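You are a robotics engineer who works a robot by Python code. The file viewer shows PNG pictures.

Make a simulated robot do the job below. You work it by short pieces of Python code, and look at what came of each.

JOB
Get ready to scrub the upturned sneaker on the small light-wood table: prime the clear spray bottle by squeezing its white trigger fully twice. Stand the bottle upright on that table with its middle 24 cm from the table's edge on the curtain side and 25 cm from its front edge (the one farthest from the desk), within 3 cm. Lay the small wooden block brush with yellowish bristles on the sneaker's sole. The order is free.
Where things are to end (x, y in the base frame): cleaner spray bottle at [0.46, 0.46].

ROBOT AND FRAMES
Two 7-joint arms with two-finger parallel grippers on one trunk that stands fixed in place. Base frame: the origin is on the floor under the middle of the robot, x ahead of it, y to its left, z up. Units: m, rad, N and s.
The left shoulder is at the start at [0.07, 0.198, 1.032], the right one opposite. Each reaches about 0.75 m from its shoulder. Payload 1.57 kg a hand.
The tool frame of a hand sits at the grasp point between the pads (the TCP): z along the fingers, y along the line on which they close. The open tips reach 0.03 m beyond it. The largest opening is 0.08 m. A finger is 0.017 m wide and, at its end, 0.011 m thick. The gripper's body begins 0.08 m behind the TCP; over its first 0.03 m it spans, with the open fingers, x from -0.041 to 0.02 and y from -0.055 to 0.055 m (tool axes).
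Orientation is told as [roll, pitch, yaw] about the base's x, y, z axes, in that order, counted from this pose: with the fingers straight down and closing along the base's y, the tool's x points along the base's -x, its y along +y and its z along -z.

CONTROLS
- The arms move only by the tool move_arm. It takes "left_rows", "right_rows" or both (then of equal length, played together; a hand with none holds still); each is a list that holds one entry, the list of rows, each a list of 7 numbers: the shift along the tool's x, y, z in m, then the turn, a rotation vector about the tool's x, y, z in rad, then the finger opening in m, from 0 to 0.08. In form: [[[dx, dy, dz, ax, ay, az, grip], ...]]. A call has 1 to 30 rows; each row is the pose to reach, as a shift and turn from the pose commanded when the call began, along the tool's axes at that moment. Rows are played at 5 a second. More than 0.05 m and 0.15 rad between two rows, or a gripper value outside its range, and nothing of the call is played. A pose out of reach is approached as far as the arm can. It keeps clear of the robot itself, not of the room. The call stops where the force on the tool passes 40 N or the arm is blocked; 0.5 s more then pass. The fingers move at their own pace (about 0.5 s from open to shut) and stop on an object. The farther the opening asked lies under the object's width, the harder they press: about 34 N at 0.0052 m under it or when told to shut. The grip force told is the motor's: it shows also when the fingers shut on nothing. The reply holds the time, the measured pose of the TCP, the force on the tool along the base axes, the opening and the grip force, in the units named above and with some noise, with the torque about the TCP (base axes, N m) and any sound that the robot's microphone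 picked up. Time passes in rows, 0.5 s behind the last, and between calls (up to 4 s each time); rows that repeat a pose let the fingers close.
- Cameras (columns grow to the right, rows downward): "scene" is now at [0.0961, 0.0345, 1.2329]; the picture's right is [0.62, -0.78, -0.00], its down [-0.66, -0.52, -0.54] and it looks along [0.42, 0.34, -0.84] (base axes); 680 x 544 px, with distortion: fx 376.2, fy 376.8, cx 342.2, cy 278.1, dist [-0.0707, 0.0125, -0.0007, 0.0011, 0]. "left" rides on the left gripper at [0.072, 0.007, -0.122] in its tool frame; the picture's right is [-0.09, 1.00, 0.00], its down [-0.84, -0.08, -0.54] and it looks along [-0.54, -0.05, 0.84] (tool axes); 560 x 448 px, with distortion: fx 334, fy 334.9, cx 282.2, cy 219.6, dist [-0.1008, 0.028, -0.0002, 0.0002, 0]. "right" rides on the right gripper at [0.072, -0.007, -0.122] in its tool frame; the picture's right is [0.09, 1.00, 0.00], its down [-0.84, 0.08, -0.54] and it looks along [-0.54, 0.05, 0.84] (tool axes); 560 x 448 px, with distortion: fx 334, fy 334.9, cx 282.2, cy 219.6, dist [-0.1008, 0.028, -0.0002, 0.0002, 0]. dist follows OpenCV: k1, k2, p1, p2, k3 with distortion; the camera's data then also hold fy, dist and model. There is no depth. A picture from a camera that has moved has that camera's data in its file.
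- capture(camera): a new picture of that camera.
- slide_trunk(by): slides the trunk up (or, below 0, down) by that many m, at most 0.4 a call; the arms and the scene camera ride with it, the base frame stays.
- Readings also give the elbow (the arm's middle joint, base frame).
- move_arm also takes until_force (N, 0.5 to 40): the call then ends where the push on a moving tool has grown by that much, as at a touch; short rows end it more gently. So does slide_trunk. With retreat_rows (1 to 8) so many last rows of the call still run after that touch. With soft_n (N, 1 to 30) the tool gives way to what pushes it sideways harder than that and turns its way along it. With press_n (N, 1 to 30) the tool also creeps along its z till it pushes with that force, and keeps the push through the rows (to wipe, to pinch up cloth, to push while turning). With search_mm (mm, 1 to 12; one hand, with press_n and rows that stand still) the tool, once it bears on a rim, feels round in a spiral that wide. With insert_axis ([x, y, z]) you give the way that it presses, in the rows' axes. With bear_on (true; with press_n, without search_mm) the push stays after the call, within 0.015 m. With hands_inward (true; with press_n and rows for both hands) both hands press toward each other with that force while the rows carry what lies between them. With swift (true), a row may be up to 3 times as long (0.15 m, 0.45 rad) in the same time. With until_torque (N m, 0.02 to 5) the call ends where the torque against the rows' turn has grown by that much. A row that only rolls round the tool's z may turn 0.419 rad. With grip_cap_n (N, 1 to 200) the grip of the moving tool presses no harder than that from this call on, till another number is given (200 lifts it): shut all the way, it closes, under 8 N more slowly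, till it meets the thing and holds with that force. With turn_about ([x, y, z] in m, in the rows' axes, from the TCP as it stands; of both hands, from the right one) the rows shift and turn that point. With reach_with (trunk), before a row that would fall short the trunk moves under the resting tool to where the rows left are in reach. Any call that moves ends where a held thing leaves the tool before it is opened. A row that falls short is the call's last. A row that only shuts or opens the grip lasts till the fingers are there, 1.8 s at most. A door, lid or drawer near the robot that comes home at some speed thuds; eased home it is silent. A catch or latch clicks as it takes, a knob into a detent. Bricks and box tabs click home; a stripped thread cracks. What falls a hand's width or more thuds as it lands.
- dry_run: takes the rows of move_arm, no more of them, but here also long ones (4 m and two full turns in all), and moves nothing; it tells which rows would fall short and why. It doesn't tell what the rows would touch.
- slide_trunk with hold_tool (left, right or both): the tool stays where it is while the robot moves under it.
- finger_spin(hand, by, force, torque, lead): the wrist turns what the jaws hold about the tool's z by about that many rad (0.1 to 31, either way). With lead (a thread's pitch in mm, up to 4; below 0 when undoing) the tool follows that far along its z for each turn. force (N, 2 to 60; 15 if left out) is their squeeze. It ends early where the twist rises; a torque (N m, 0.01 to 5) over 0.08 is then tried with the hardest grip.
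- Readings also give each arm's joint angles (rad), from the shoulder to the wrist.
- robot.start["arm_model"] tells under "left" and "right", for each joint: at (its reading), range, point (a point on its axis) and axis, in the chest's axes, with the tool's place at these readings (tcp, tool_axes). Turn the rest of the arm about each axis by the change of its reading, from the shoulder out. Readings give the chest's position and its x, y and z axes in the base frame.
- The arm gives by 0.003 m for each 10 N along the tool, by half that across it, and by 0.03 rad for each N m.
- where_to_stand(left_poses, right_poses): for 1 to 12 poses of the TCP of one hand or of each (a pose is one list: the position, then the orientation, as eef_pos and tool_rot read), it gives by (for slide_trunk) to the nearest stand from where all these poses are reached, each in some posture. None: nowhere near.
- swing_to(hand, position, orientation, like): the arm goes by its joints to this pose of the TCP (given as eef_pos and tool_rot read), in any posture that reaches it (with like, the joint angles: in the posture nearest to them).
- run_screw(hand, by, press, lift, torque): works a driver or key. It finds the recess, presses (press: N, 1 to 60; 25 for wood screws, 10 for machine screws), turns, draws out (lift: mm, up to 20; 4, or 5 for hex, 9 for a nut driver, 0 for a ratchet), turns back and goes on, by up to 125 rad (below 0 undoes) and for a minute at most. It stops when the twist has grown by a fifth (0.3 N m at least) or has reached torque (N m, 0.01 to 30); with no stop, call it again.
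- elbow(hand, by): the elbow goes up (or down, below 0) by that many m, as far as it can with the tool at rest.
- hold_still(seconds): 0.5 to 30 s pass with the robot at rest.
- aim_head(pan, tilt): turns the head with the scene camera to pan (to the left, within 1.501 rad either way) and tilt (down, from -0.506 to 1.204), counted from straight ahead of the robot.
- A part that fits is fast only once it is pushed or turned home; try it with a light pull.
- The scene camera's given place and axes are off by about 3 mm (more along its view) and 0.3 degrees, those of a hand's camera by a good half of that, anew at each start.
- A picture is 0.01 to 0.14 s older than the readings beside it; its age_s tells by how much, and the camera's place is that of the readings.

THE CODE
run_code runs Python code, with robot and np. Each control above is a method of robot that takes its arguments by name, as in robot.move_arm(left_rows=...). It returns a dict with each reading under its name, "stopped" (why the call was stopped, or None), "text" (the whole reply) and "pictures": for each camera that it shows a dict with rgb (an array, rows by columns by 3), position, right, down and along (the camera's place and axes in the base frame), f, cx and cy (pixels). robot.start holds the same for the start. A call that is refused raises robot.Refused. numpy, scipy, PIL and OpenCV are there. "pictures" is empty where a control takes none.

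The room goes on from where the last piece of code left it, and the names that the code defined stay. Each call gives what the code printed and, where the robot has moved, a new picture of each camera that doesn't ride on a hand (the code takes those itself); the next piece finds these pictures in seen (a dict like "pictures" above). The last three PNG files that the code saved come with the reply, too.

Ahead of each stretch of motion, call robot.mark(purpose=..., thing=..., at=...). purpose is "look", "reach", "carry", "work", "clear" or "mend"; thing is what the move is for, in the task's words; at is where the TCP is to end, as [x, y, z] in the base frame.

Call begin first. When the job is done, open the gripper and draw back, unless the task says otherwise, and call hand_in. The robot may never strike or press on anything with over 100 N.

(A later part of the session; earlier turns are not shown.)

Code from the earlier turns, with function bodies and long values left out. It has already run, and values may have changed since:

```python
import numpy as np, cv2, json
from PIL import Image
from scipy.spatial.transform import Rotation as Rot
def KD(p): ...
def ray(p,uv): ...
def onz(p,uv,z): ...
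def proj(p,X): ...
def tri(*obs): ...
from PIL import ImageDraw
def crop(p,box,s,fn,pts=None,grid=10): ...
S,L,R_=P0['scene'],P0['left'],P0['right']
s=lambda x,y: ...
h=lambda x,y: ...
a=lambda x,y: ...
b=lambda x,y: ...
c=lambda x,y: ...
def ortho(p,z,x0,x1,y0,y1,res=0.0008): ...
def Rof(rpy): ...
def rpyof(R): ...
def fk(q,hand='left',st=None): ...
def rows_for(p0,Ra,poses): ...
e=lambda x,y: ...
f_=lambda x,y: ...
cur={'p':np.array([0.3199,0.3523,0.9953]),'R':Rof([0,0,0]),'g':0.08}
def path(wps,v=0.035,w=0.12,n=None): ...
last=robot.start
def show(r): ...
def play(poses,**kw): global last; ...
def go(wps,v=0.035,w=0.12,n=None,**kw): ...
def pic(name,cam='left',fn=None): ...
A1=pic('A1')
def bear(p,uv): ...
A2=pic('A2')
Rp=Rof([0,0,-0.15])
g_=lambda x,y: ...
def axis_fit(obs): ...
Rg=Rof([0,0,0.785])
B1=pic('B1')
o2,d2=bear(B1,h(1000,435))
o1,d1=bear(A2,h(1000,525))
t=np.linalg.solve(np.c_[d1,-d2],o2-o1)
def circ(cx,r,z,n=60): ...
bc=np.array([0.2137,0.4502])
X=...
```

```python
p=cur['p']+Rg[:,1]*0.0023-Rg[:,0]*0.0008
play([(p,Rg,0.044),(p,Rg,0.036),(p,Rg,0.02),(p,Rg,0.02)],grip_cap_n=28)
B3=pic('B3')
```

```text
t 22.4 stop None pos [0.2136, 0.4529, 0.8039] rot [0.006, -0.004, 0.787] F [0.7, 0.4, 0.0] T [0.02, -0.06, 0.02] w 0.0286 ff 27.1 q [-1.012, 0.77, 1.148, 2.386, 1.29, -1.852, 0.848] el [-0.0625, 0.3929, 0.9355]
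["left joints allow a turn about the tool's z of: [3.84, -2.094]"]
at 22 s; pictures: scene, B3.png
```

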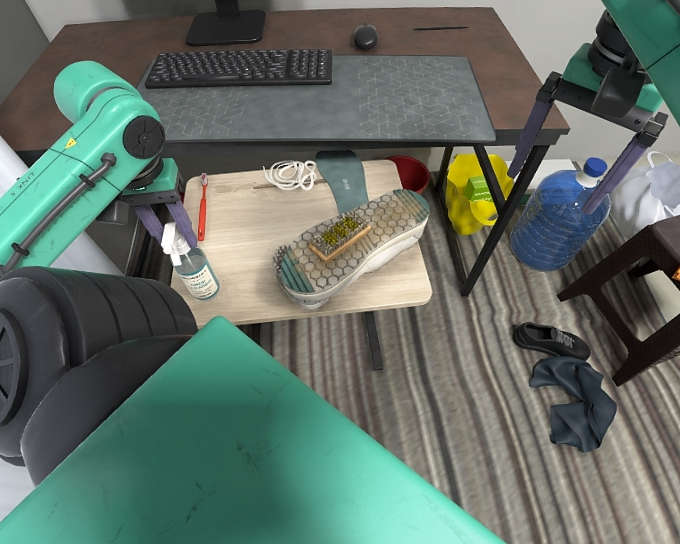

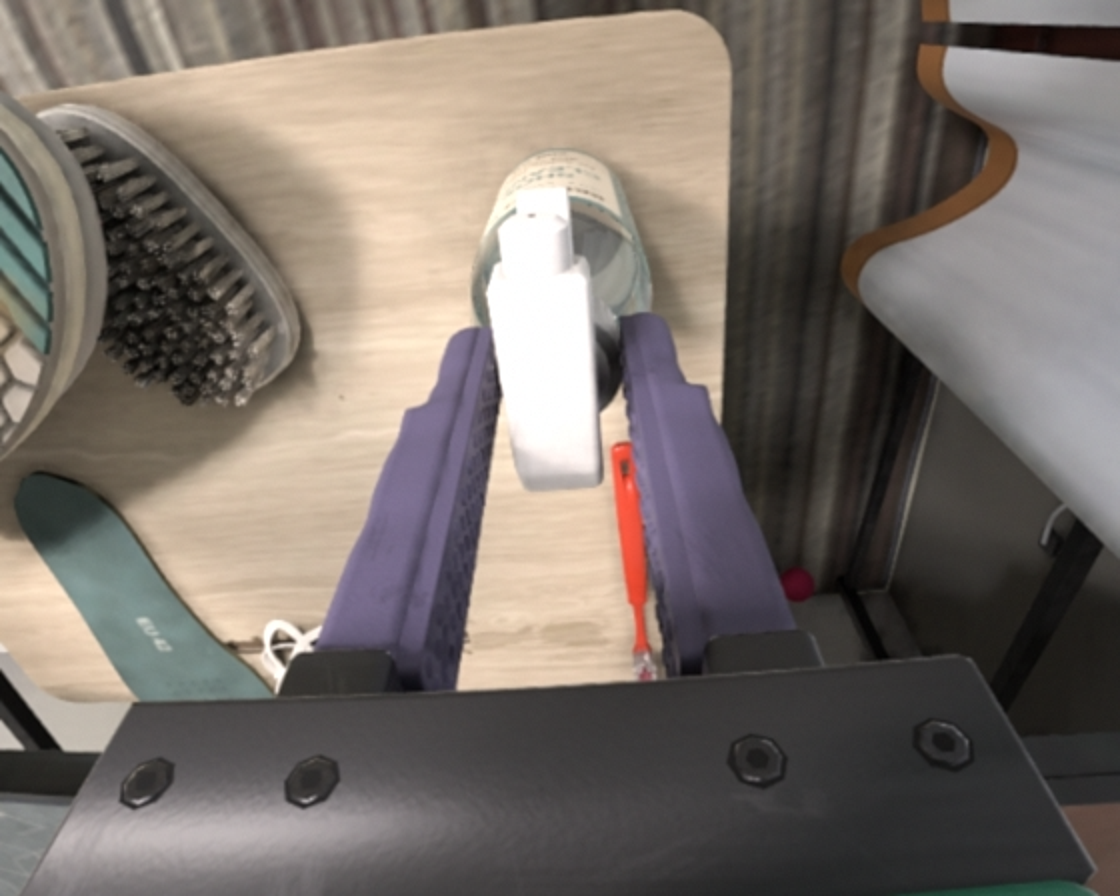

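```python
Rt=Rof([0,0,1.80])
robot.mark(purpose='carry',thing='clear spray bottle',at=[0.46,0.458,0.804])
r=go([([0.222,0.457,0.83],Rof([0,0,0.83]),0.02),([0.335,0.478,0.85],Rof([0,0,1.3]),0.02),([0.44,0.463,0.835],Rof([0,0,1.72]),0.02),([0.459,0.457,0.818],Rt,0.02)],v=0.028)
B4=pic('B4')
```

```text
t 25.3 stop None pos [0.4585, 0.4569, 0.8177] rot [-0.002, -0.002, 1.804] F [0.0, 0.2, -1.7] T [0.02, -0.03, 0.0] w 0.0286 ff 27.0 q [-0.951, 1.976, 0.707, 1.449, 1.848, -1.33, 1.95] el [0.1748, 0.4207, 1.0862]
["left joints allow a turn about the tool's z of: [4.887, -1.047]"]
at 25 s; pictures: scene, B4.png
```

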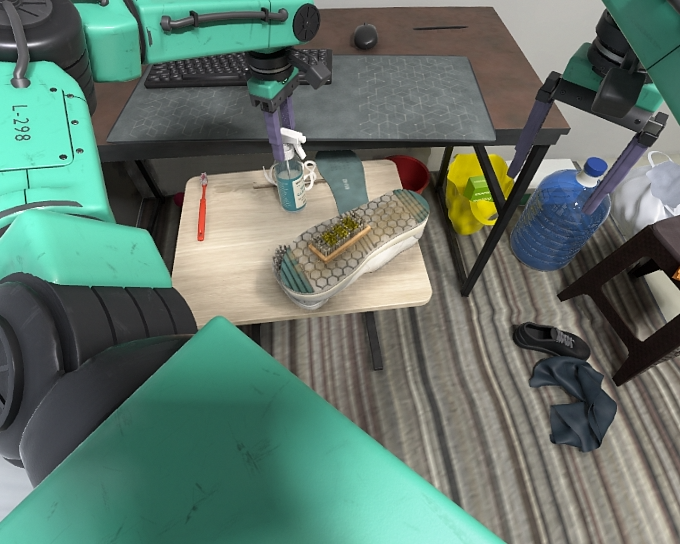

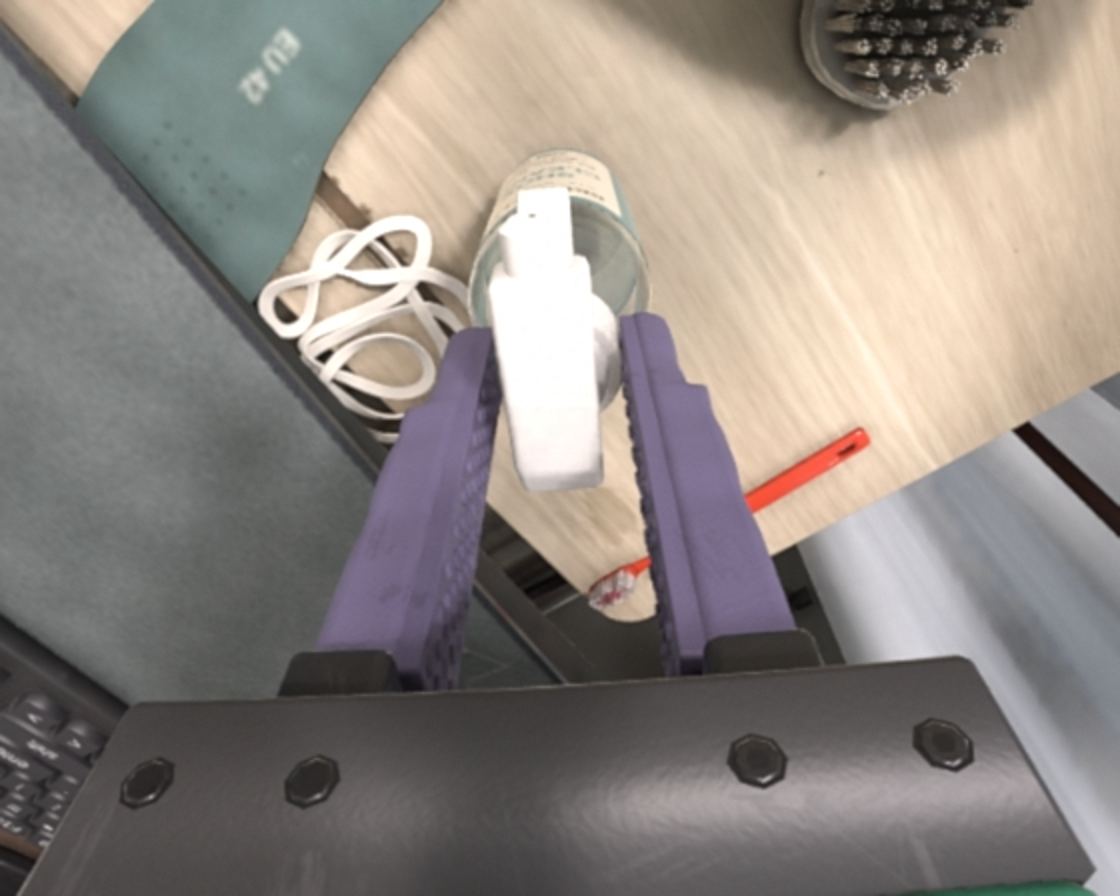

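```python
zs=[0.814,0.810,0.807,0.8055,0.804,0.8028,0.8016,0.8004,0.799]
r=play([([0.46,0.4575,z],Rt,0.02) for z in zs],until_force=2.5)
S1=pic('S1','scene');crop(S1,(255,110,330,220),10,'s.png')
Rs=Rof([0,-1.3,0.23])
tq=np.array([0.463,0.446,0.785])
wps=[([0.46,0.4575,0.865],Rt,.06),([0.41,0.445,0.87],Rof([0,-.45,1.2]),.07),(tq-0.085*Rs[:,2],Rs,.08),(tq,Rs,.08)]
print(robot.dry_run(left_rows=[rows_for(cur['p'],cur['R'],wps)])['text'])
```

```text
t 27.7 stop stopped in row 9 (left hand): the force on the tool changed by as much as was asked; the commanded pose now lies on the row's line, as far along as the tool got pos [0.4606, 0.4559, 0.8034] rot [0.0, -0.002, 1.802] F [0.2, -0.1, -0.7] T [0.0, 0.03, 0.0] w 0.0286 ff 26.8 q [-0.956, 2.014, 0.641, 1.428, 1.89, -1.265, 1.93] el [0.1813, 0.4192, 1.0837]
["left joints allow a turn about the tool's z of: [4.887, -1.047]", "stopped in row 9 (left hand): the force on the tool changed by as much as was asked; the commanded pose now lies on the row's line, as far along as the tool got"]
every row is in reach
at 28 s; pictures: scene, S1.png, s.png
```

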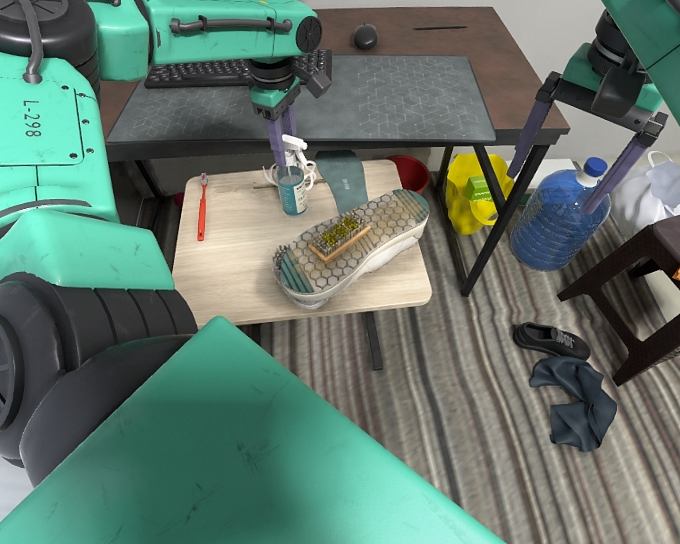

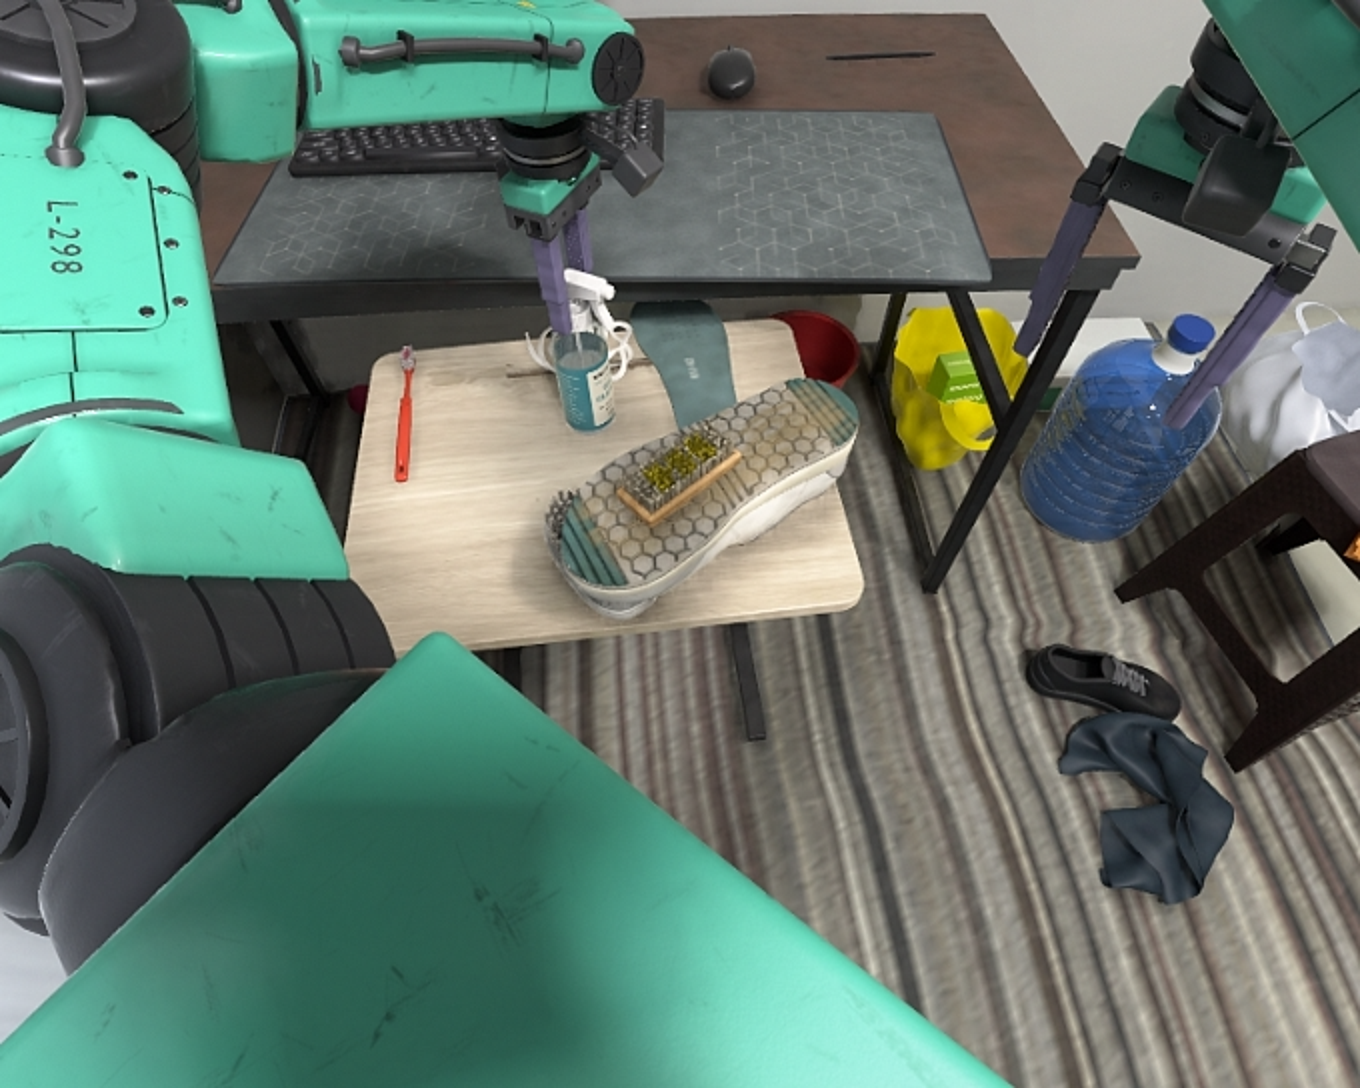

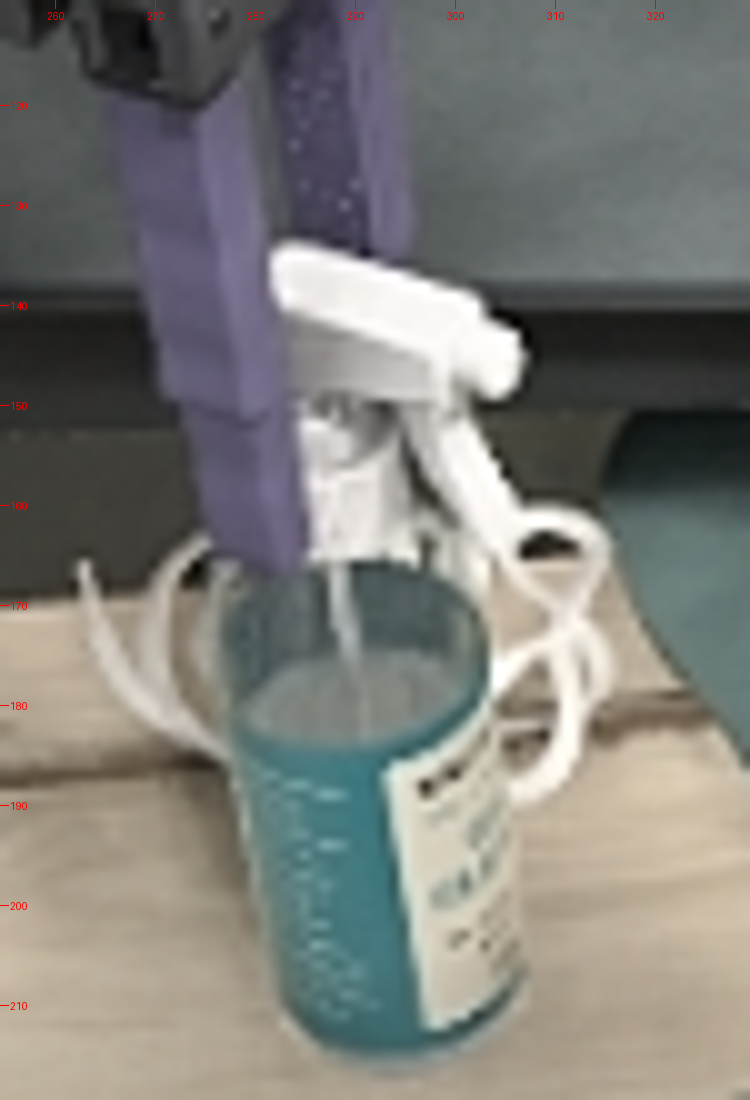

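```python
bc=np.array([0.4606,0.456]);u=np.array([np.sin(.23),-np.cos(.23),0])
BP=np.array([[*bc,z]+u*t for z in np.arange(0.775,0.826,0.005) for t in np.arange(-0.015,0.046,0.005)])
def clear(poses):
    out=[]
    for p,R,g in poses:
        F=np.array([[x,sg*(g/2+t),z] for sg in(-1,1) for x in(-.009,.009) for t in(0,.013) for z in np.arange(-0.08,0.031,0.01)])@R.T+p
        out.append(np.min(np.linalg.norm(F[:,None]-BP[None],axis=2)))
    return np.round(out,3)
cur['g']=0.056
wps=[([0.4606,0.456,0.86],Rt,.06),([0.43,0.452,0.877],Rof([0,-.15,1.6]),.066),([0.375,0.435,0.86],Rof([0,-.7,0.9]),.074),(tq-0.09*Rs[:,2],Rs,.078)]
ps=path(wps,w=0.125);print(len(ps),clear(ps))
print(robot.dry_run(left_rows=[rows_for(cur['p'],cur['R'],ps)])['text'])
```

```text
21 [0.029 0.03  0.03  0.024 0.021 0.022 0.022 0.025 0.031 0.035 0.039 0.041 0.041 0.042 0.043 0.045 0.046 0.049 0.052 0.054 0.056]
left hand would fall short: row 17, 18, 19, 20, 21 (row 17: the arm would meet the robot's body; short by 0.005 m and 0.07 rad; another posture of the arm reaches the last pose; with reach_with the robot looks for a place from which the rows are in reach)
at 28 s; pictures: scene
```

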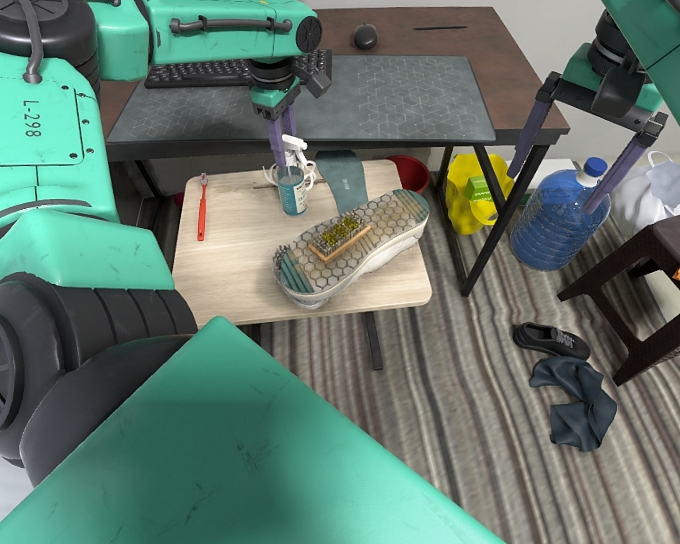

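```python
for ph,so in [(1.3,0.07),(1.2,0.07),(1.2,0.06),(1.1,0.07),(1.0,0.07)]:
  for mid in [([0.385,0.437,0.86],Rof([0,-.7,0.9]),.074),([0.395,0.435,0.85],Rof([0,-.55,0.65]),.074)]:
    Rs=Rof([0,-ph,0.23])
    wps=[([0.4606,0.456,0.86],Rt,.06),([0.43,0.452,0.877],Rof([0,-.15,1.55]),.066),mid,(tq-so*Rs[:,2],Rs,.078),(tq,Rs,.078)]
    ps=path(wps,w=0.125);print(ph,so,len(ps),clear(ps))
    print(robot.dry_run(left_rows=[rows_for(cur['p'],cur['R'],ps)])['text'])
```

```text
1.3 0.07 24 [0.029 0.03  0.03  0.026 0.022 0.021 0.021 0.021 0.024 0.028 0.03  0.032 0.032 0.032 0.032 0.031 0.032 0.034 0.036 0.036 0.036 0.022 0.005 0.005]
every row is in reach
1.3 0.07 25 [0.029 0.03  0.03  0.026 0.021 0.021 0.022 0.02  0.02  0.022 0.021 0.022 0.025 0.027 0.027 0.028 0.03  0.031 0.033 0.034 0.035 0.036 0.022 0.005
 0.005]
every row is in reach
1.2 0.07 23 [0.029 0.03  0.03  0.025 0.021 0.021 0.021 0.022 0.025 0.029 0.031 0.032 0.032 0.032 0.032 0.032 0.033 0.035 0.035 0.034 0.021 0.005 0.006]
every row is in reach
1.2 0.07 24 [0.029 0.03  0.03  0.025 0.021 0.021 0.021 0.02  0.02  0.021 0.021 0.023 0.025 0.027 0.028 0.029 0.031 0.032 0.033 0.034 0.034 0.021 0.005 0.006]
every row is in reach
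1.2 0.06 23 [0.029 0.03  0.03  0.026 0.021 0.021 0.021 0.022 0.024 0.028 0.031 0.032 0.032 0.032 0.03  0.029 0.028 0.029 0.028 0.026 0.017 0.005 0.006]
every row is in reach
1.2 0.06 24 [0.029 0.03  0.03  0.026 0.021 0.021 0.022 0.02  0.02  0.022 0.021 0.023 0.025 0.027 0.027 0.027 0.028 0.028 0.028 0.027 0.025 0.018 0.005 0.006]
every row is in reach
1.1 0.07 23 [0.029 0.03  0.03  0.026 0.022 0.021 0.021 0.021 0.024 0.028 0.03  0.032 0.032 0.032 0.032 0.032 0.032 0.033 0.033 0.031 0.018 0.005 0.006]
every row is in reach
1.1 0.07 23 [0.029 0.03  0.03  0.025 0.021 0.021 0.021 0.02  0.021 0.021 0.021 0.023 0.026 0.028 0.028 0.03  0.031 0.032 0.032 0.032 0.019 0.005 0.006]
every row is in reach
1.0 0.07 22 [0.029 0.03  0.03  0.025 0.021 0.021 0.021 0.022 0.025 0.029 0.031 0.032 0.032 0.032 0.032 0.031 0.031 0.031 0.029 0.016 0.005 0.006]
every row is in reach
1.0 0.07 22 [0.029 0.03  0.03  0.025 0.021 0.021 0.021 0.02  0.021 0.021 0.022 0.024 0.026 0.028 0.029 0.03  0.031 0.03  0.029 0.017 0.006 0.006]
every row is in reach
at 28 s; pictures: scene
```

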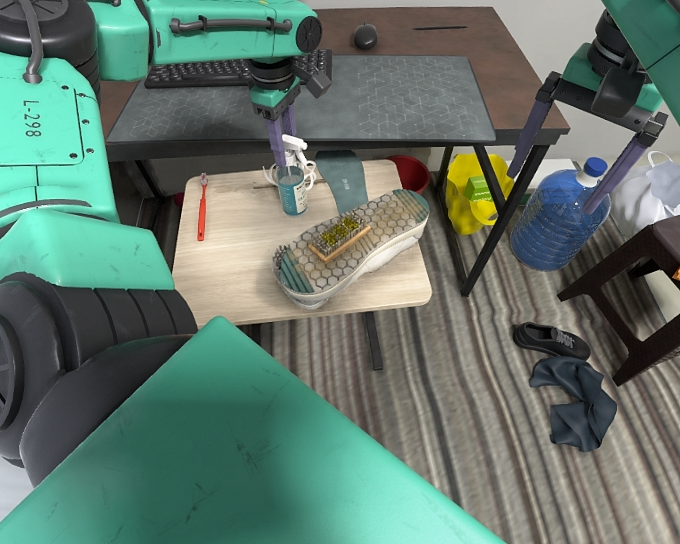

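```python
Rs=Rof([0,-1.25,0.23])
robot.mark(purpose='clear',thing='clear spray bottle',at=[0.4606,0.456,0.86])
play([(cur['p'],Rt,0.034),(cur['p'],Rt,0.056)])
robot.mark(purpose='reach',thing='white trigger of the spray bottle',at=[0.463,0.446,0.785])
wps=[([0.4606,0.456,0.86],Rt,.06),([0.43,0.452,0.877],Rof([0,-.15,1.55]),.066),([0.385,0.437,0.86],Rof([0,-.7,0.9]),.074),(tq-0.068*Rs[:,2],Rs,.078)]
r=go(wps,w=0.125)
C1=pic('C1');S2=robot.capture(camera='scene')['pictures']['scene']
```

```text
t 28.7 stop None pos [0.459, 0.457, 0.8033] rot [-0.004, -0.003, 1.798] F [0.5, 0.1, -0.5] T [0.02, 0.02, -0.01] w 0.0556 ff 0.2 q [-0.951, 2.007, 0.637, 1.44, 1.881, -1.26, 1.937] el [0.1822, 0.416, 1.0845]
["left joints allow a turn about the tool's z of: [4.887, -1.047]"]
t 33.3 stop None pos [0.3994, 0.4326, 0.8072] rot [0.014, -1.255, 0.215] F [0.9, 0.2, 0.2] T [-0.02, -0.02, 0.0] w 0.0757 ff 0.1 q [-0.873, 0.531, 0.447, 2.201, -0.115, -0.302, 0.845] el [-0.0738, 0.3332, 0.8808]
["left joints allow a turn about the tool's z of: [4.887, -3.316]"]
at 33 s; pictures: scene, C1.png
```

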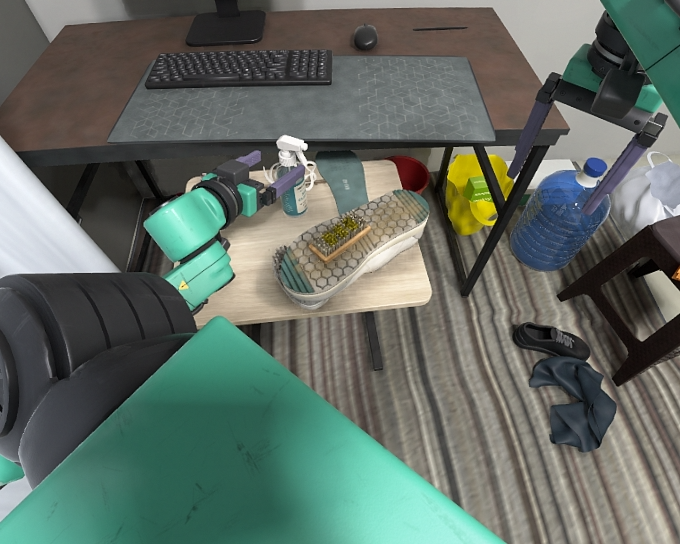

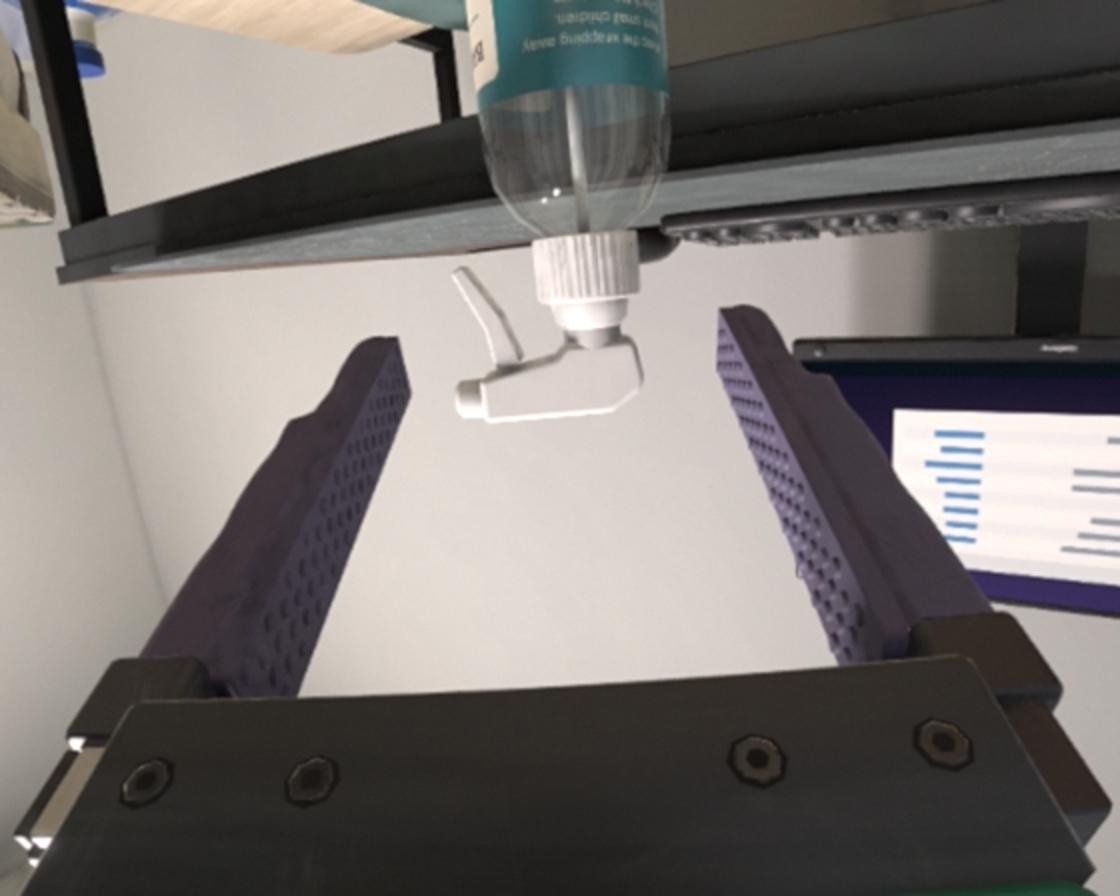

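```python
print(C1['position'])
crop(S2,(255,110,330,220),10,'s.png')
def plane_img(p,bc,u,fn,u0=-0.045,u1=0.065,z0=0.745,z1=0.835,res=0.0001,pts=None):
    us=np.arange(u0,u1,res);zs=np.arange(z1,z0,-res)
    Z,U=np.meshgrid(zs,us,indexing='ij');G=np.array([*bc,0])+U[...,None]*u+Z[...,None]*np.array([0,0,1])
    uv=proj(p,G.reshape(-1,3)).reshape(*Z.shape,2).astype(np.float32)
    im=Image.fromarray(cv2.remap(p['rgb'],uv[...,0],uv[...,1],cv2.INTER_CUBIC));d=ImageDraw.Draw(im,'RGBA')
    for z in np.arange(np.ceil(z0*100)/100,z1,0.01):
        Y=(z1-z)/res;d.line([(0,Y),(im.size[0],Y)],fill=(0,0,255,70));d.text((2,Y),'%.2f'%z,fill='red')
    for y in np.arange(np.ceil(u0*100)/100,u1,0.01):
        X=(y-u0)/res;d.line([(X,0),(X,im.size[1])],fill=(0,0,255,70));d.text((X,2),'%.2f'%y,fill='red')
    im.save(fn)
plane_img(C1,bc,u,'l.png')
print('big brush top',tri((B4,h(893,98)),(A1,h(487,107))))
```

```text
[0.2635 0.4083 0.7751]
big brush top (array([0.3529, 0.387 , 0.688 ]), [0.0028, 0.0028])
at 33 s; pictures: s.png, l.png
```

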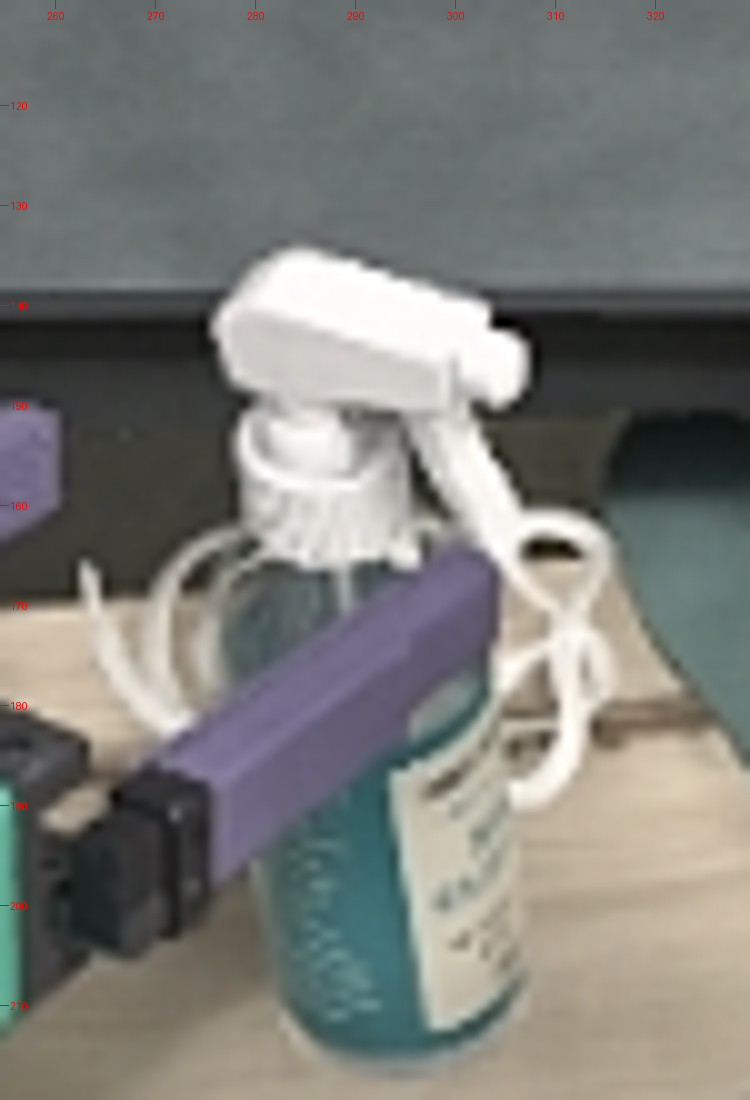

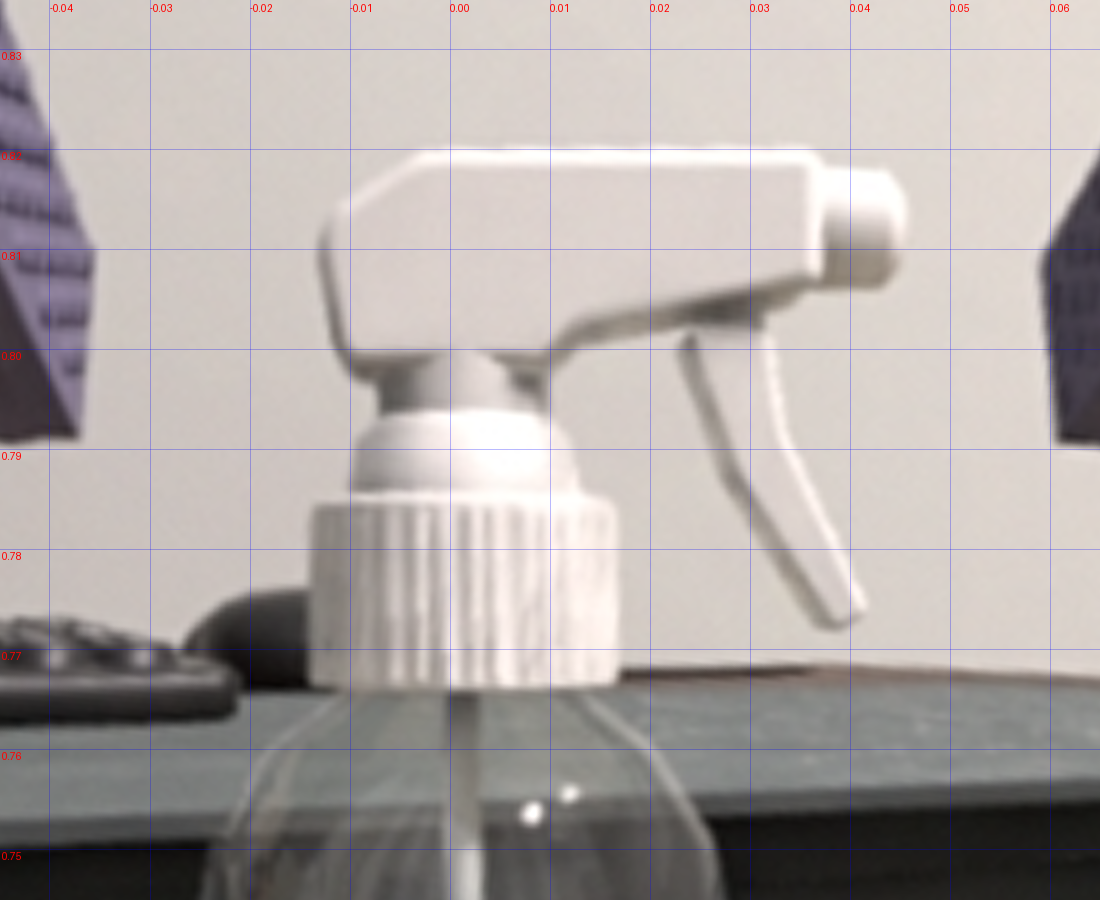

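```python
Rm=Rof(last['left_tool_rot']);pm=np.array(last['left_eef_pos']);w=last['left_grip_width']
print(Rot.from_matrix(Rs.T@Rm).as_rotvec(),pm-cur['p'])
print((proj(C1,np.array([[x,sg*w/2,0.03] for sg in(-1,1) for x in(.0085,-.0085)])@Rm.T+pm)+.5)*2)
cur['p']=pm.copy()
def sq(uc,z=0.777): return np.array([*bc,z])+u*uc-0.012*Rs[:,2]
r=go([(sq(0.0138)-0.035*Rs[:,2],Rs,0.076),(sq(0.0138),Rs,0.070)],v=0.016)
C2=pic('C2');plane_img(C2,bc,u,'l.png')
```

```text
[ 0.0002 -0.005   0.0047] [-0.0008  0.0013  0.0008]
[[409.1724 343.3496]
 [423.0661 402.9416]
 [716.7755 316.598 ]
 [715.1502 378.8487]]
t 34.7 stop None pos [0.4527, 0.44, 0.7798] rot [0.006, -1.253, 0.225] F [-0.9, 0.1, -0.1] T [0.0, -0.02, 0.02] w 0.0697 ff 0.0 q [-0.593, 0.588, 0.286, 1.976, -0.126, -0.319, 0.824] el [-0.0198, 0.3434, 0.8498]
["left joints allow a turn about the tool's z of: [5.411, -3.142]"]
at 35 s; pictures: scene, C2.png, l.png
```

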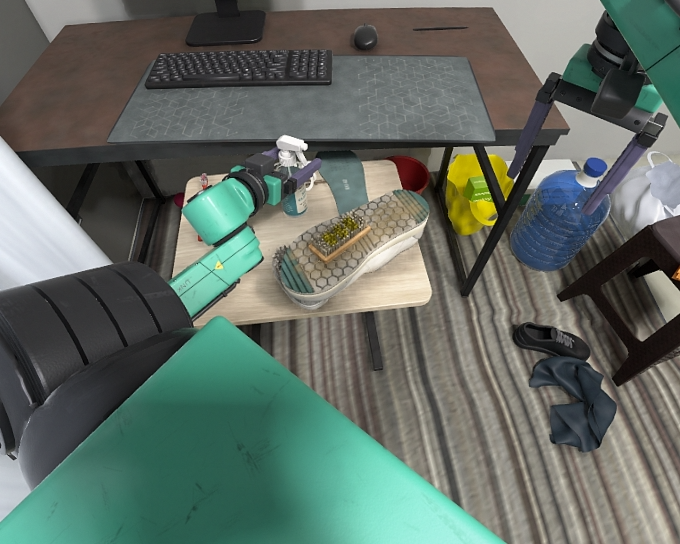

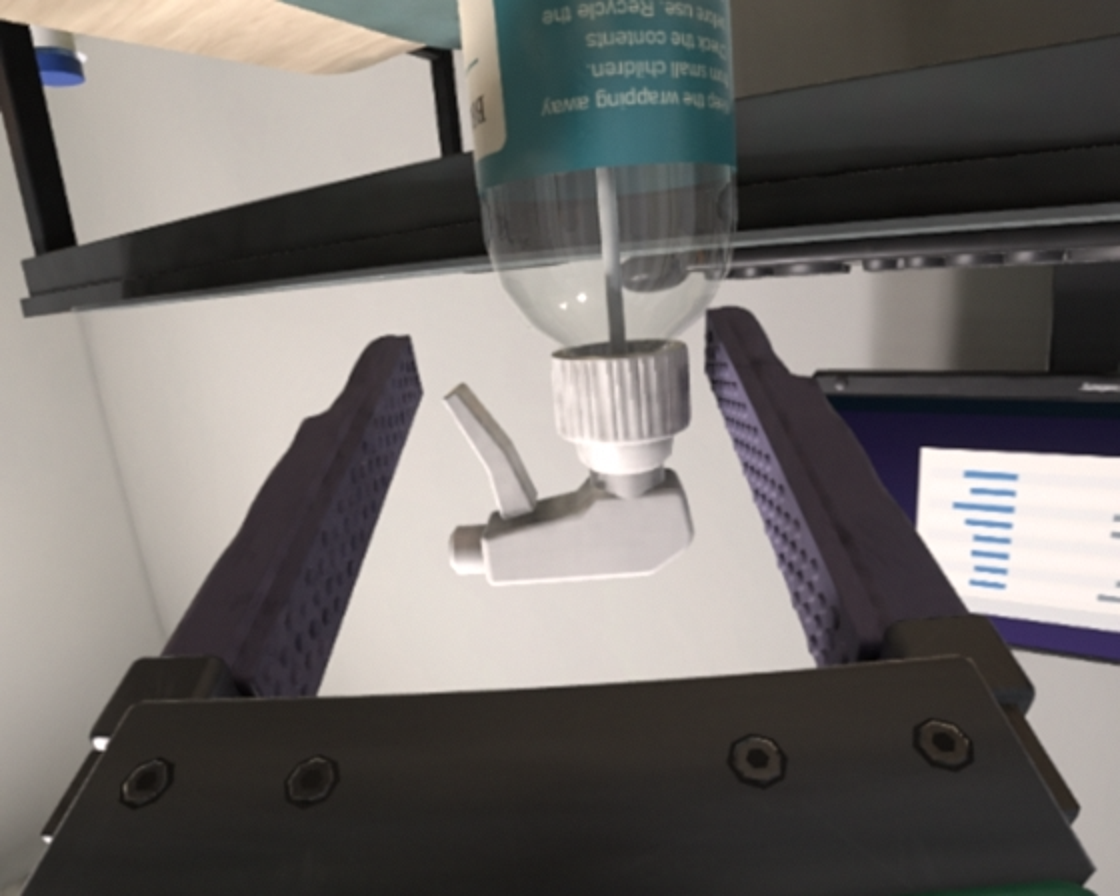

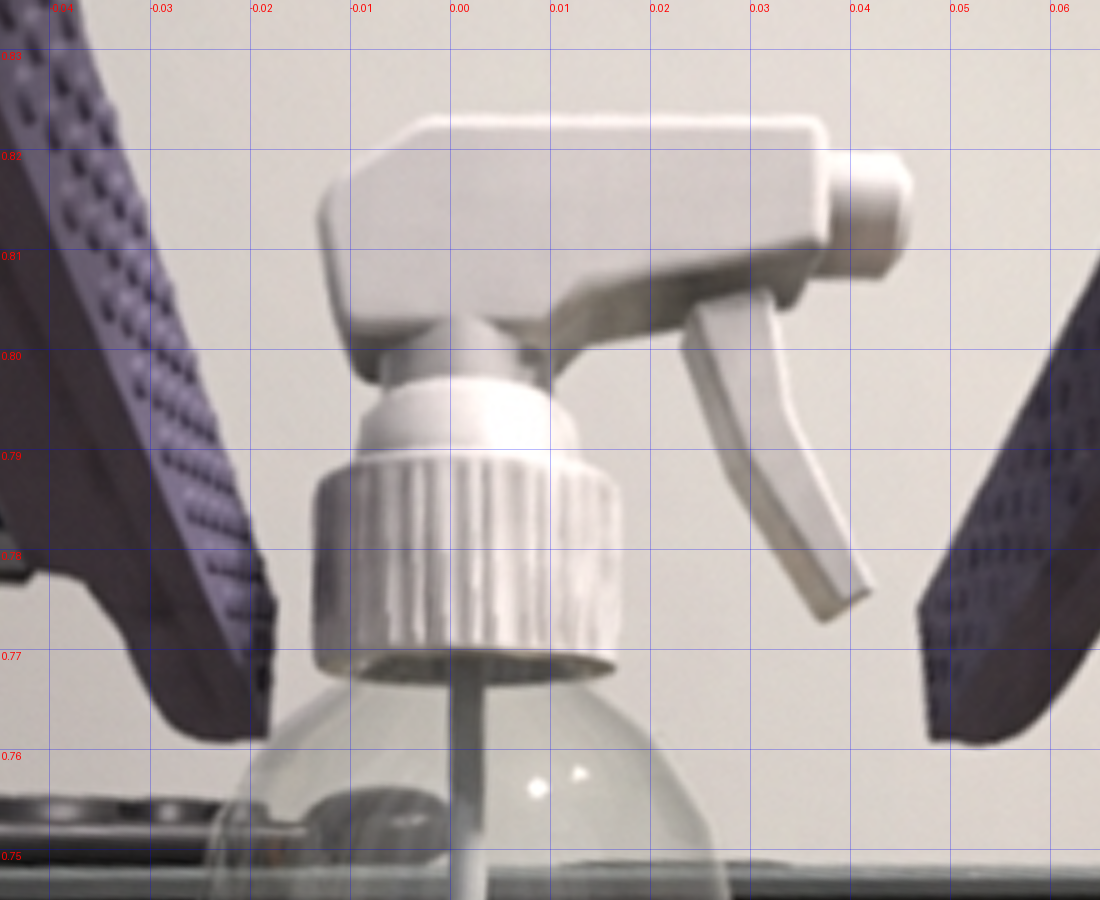

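```python
def uc(w): return -0.0149+(min(w,0.055)+0.001)/2
robot.mark(purpose='work',thing='white trigger of the spray bottle',at=[float(x) for x in sq(uc(0.038))])
r=play([(sq(uc(w)),Rs,w) for w in [0.061,0.055,0.051,0.047,0.043]],grip_cap_n=200)
C3=pic('C3');plane_img(C3,bc,u,'l.png')
```

```text
t 36.4 stop None pos [0.4512, 0.4466, 0.7798] rot [0.009, -1.253, 0.223] F [-0.9, 0.1, 0.4] T [-0.04, -0.05, 0.02] w 0.0433 ff 6.4 q [-0.6, 0.602, 0.298, 1.962, -0.108, -0.304, 0.824] el [-0.0199, 0.347, 0.8507]
["left joints allow a turn about the tool's z of: [5.411, -3.316]", 'heard: click']
at 36 s; pictures: scene, C3.png, l.png
```

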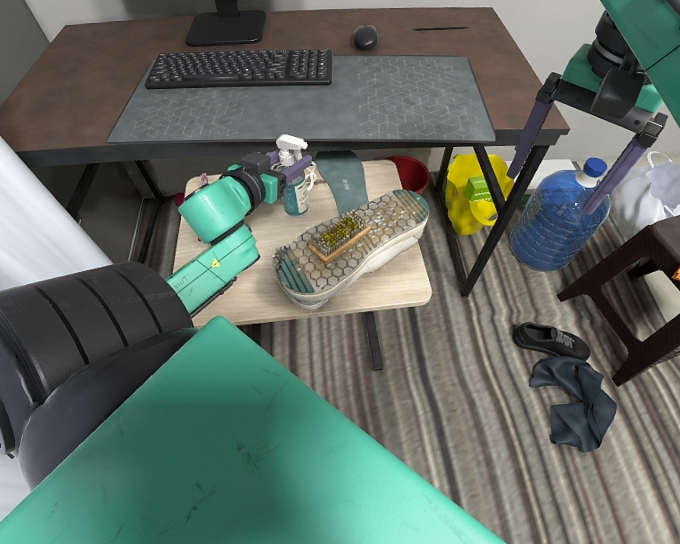

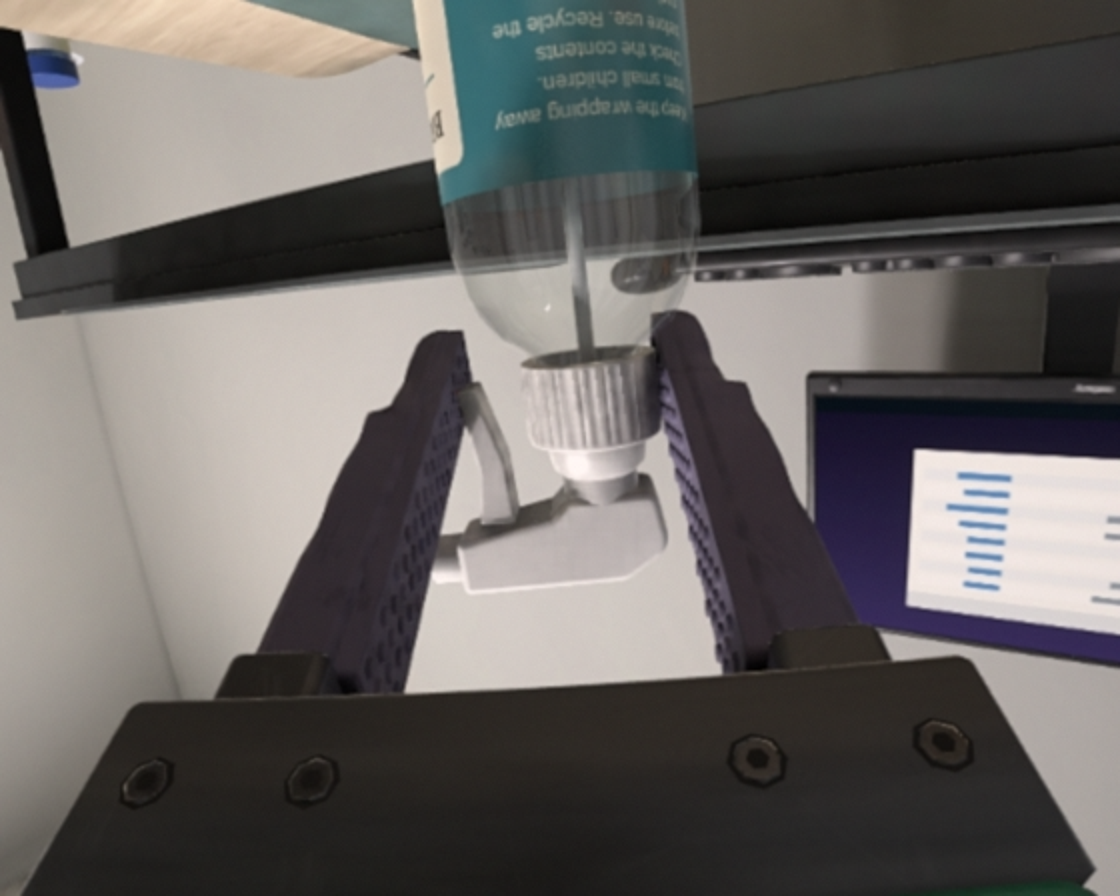

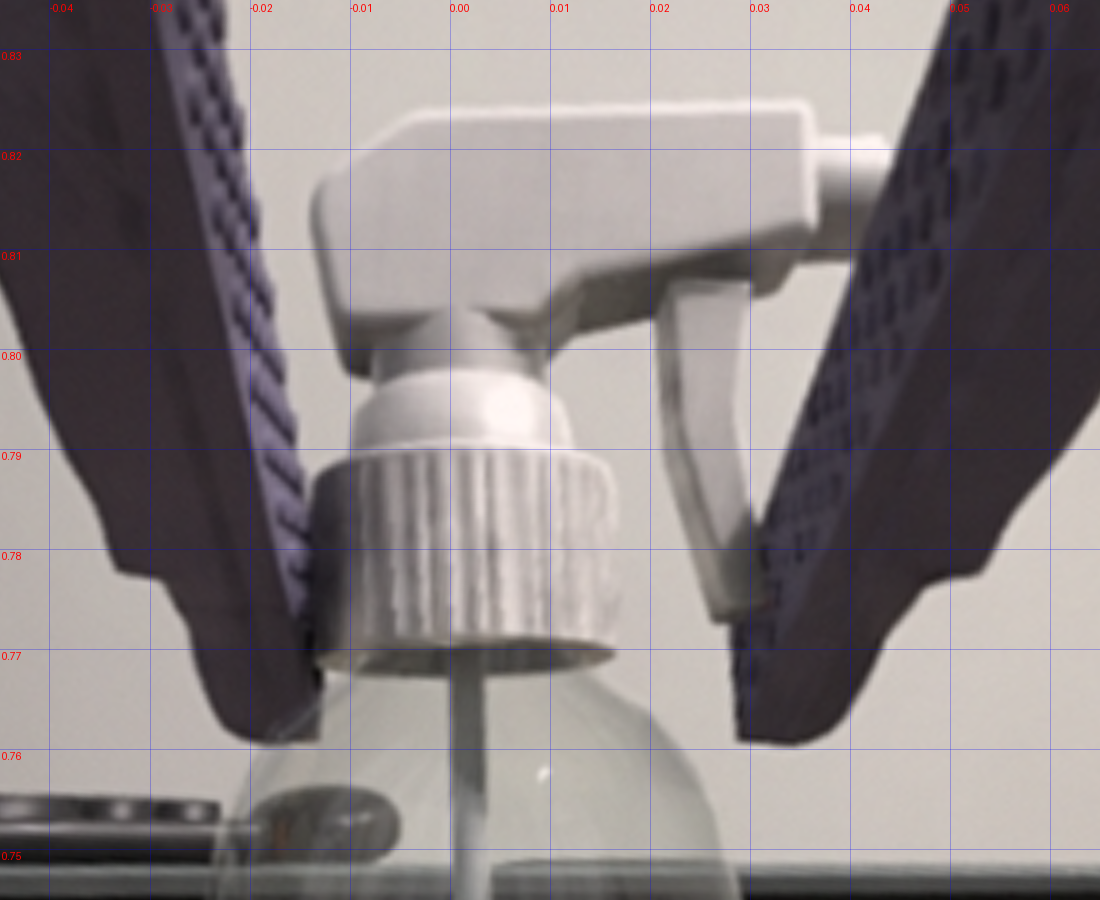

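```python
r=play([(sq(uc(0.041)),Rs,0.039),(sq(uc(0.039)),Rs,0.033)],grip_cap_n=22)
C4=pic('C4');plane_img(C4,bc,u,'l.png')
```

```text
t 37.6 stop None pos [0.4504, 0.448, 0.7791] rot [0.012, -1.253, 0.22] F [0.0, -0.5, -1.3] T [0.01, 0.04, 0.02] w 0.0413 ff 20.1 q [-0.602, 0.604, 0.302, 1.96, -0.106, -0.302, 0.822] el [-0.0199, 0.347, 0.8507]
["left joints allow a turn about the tool's z of: [5.411, -3.491]"]
at 38 s; pictures: scene, C4.png, l.png
```

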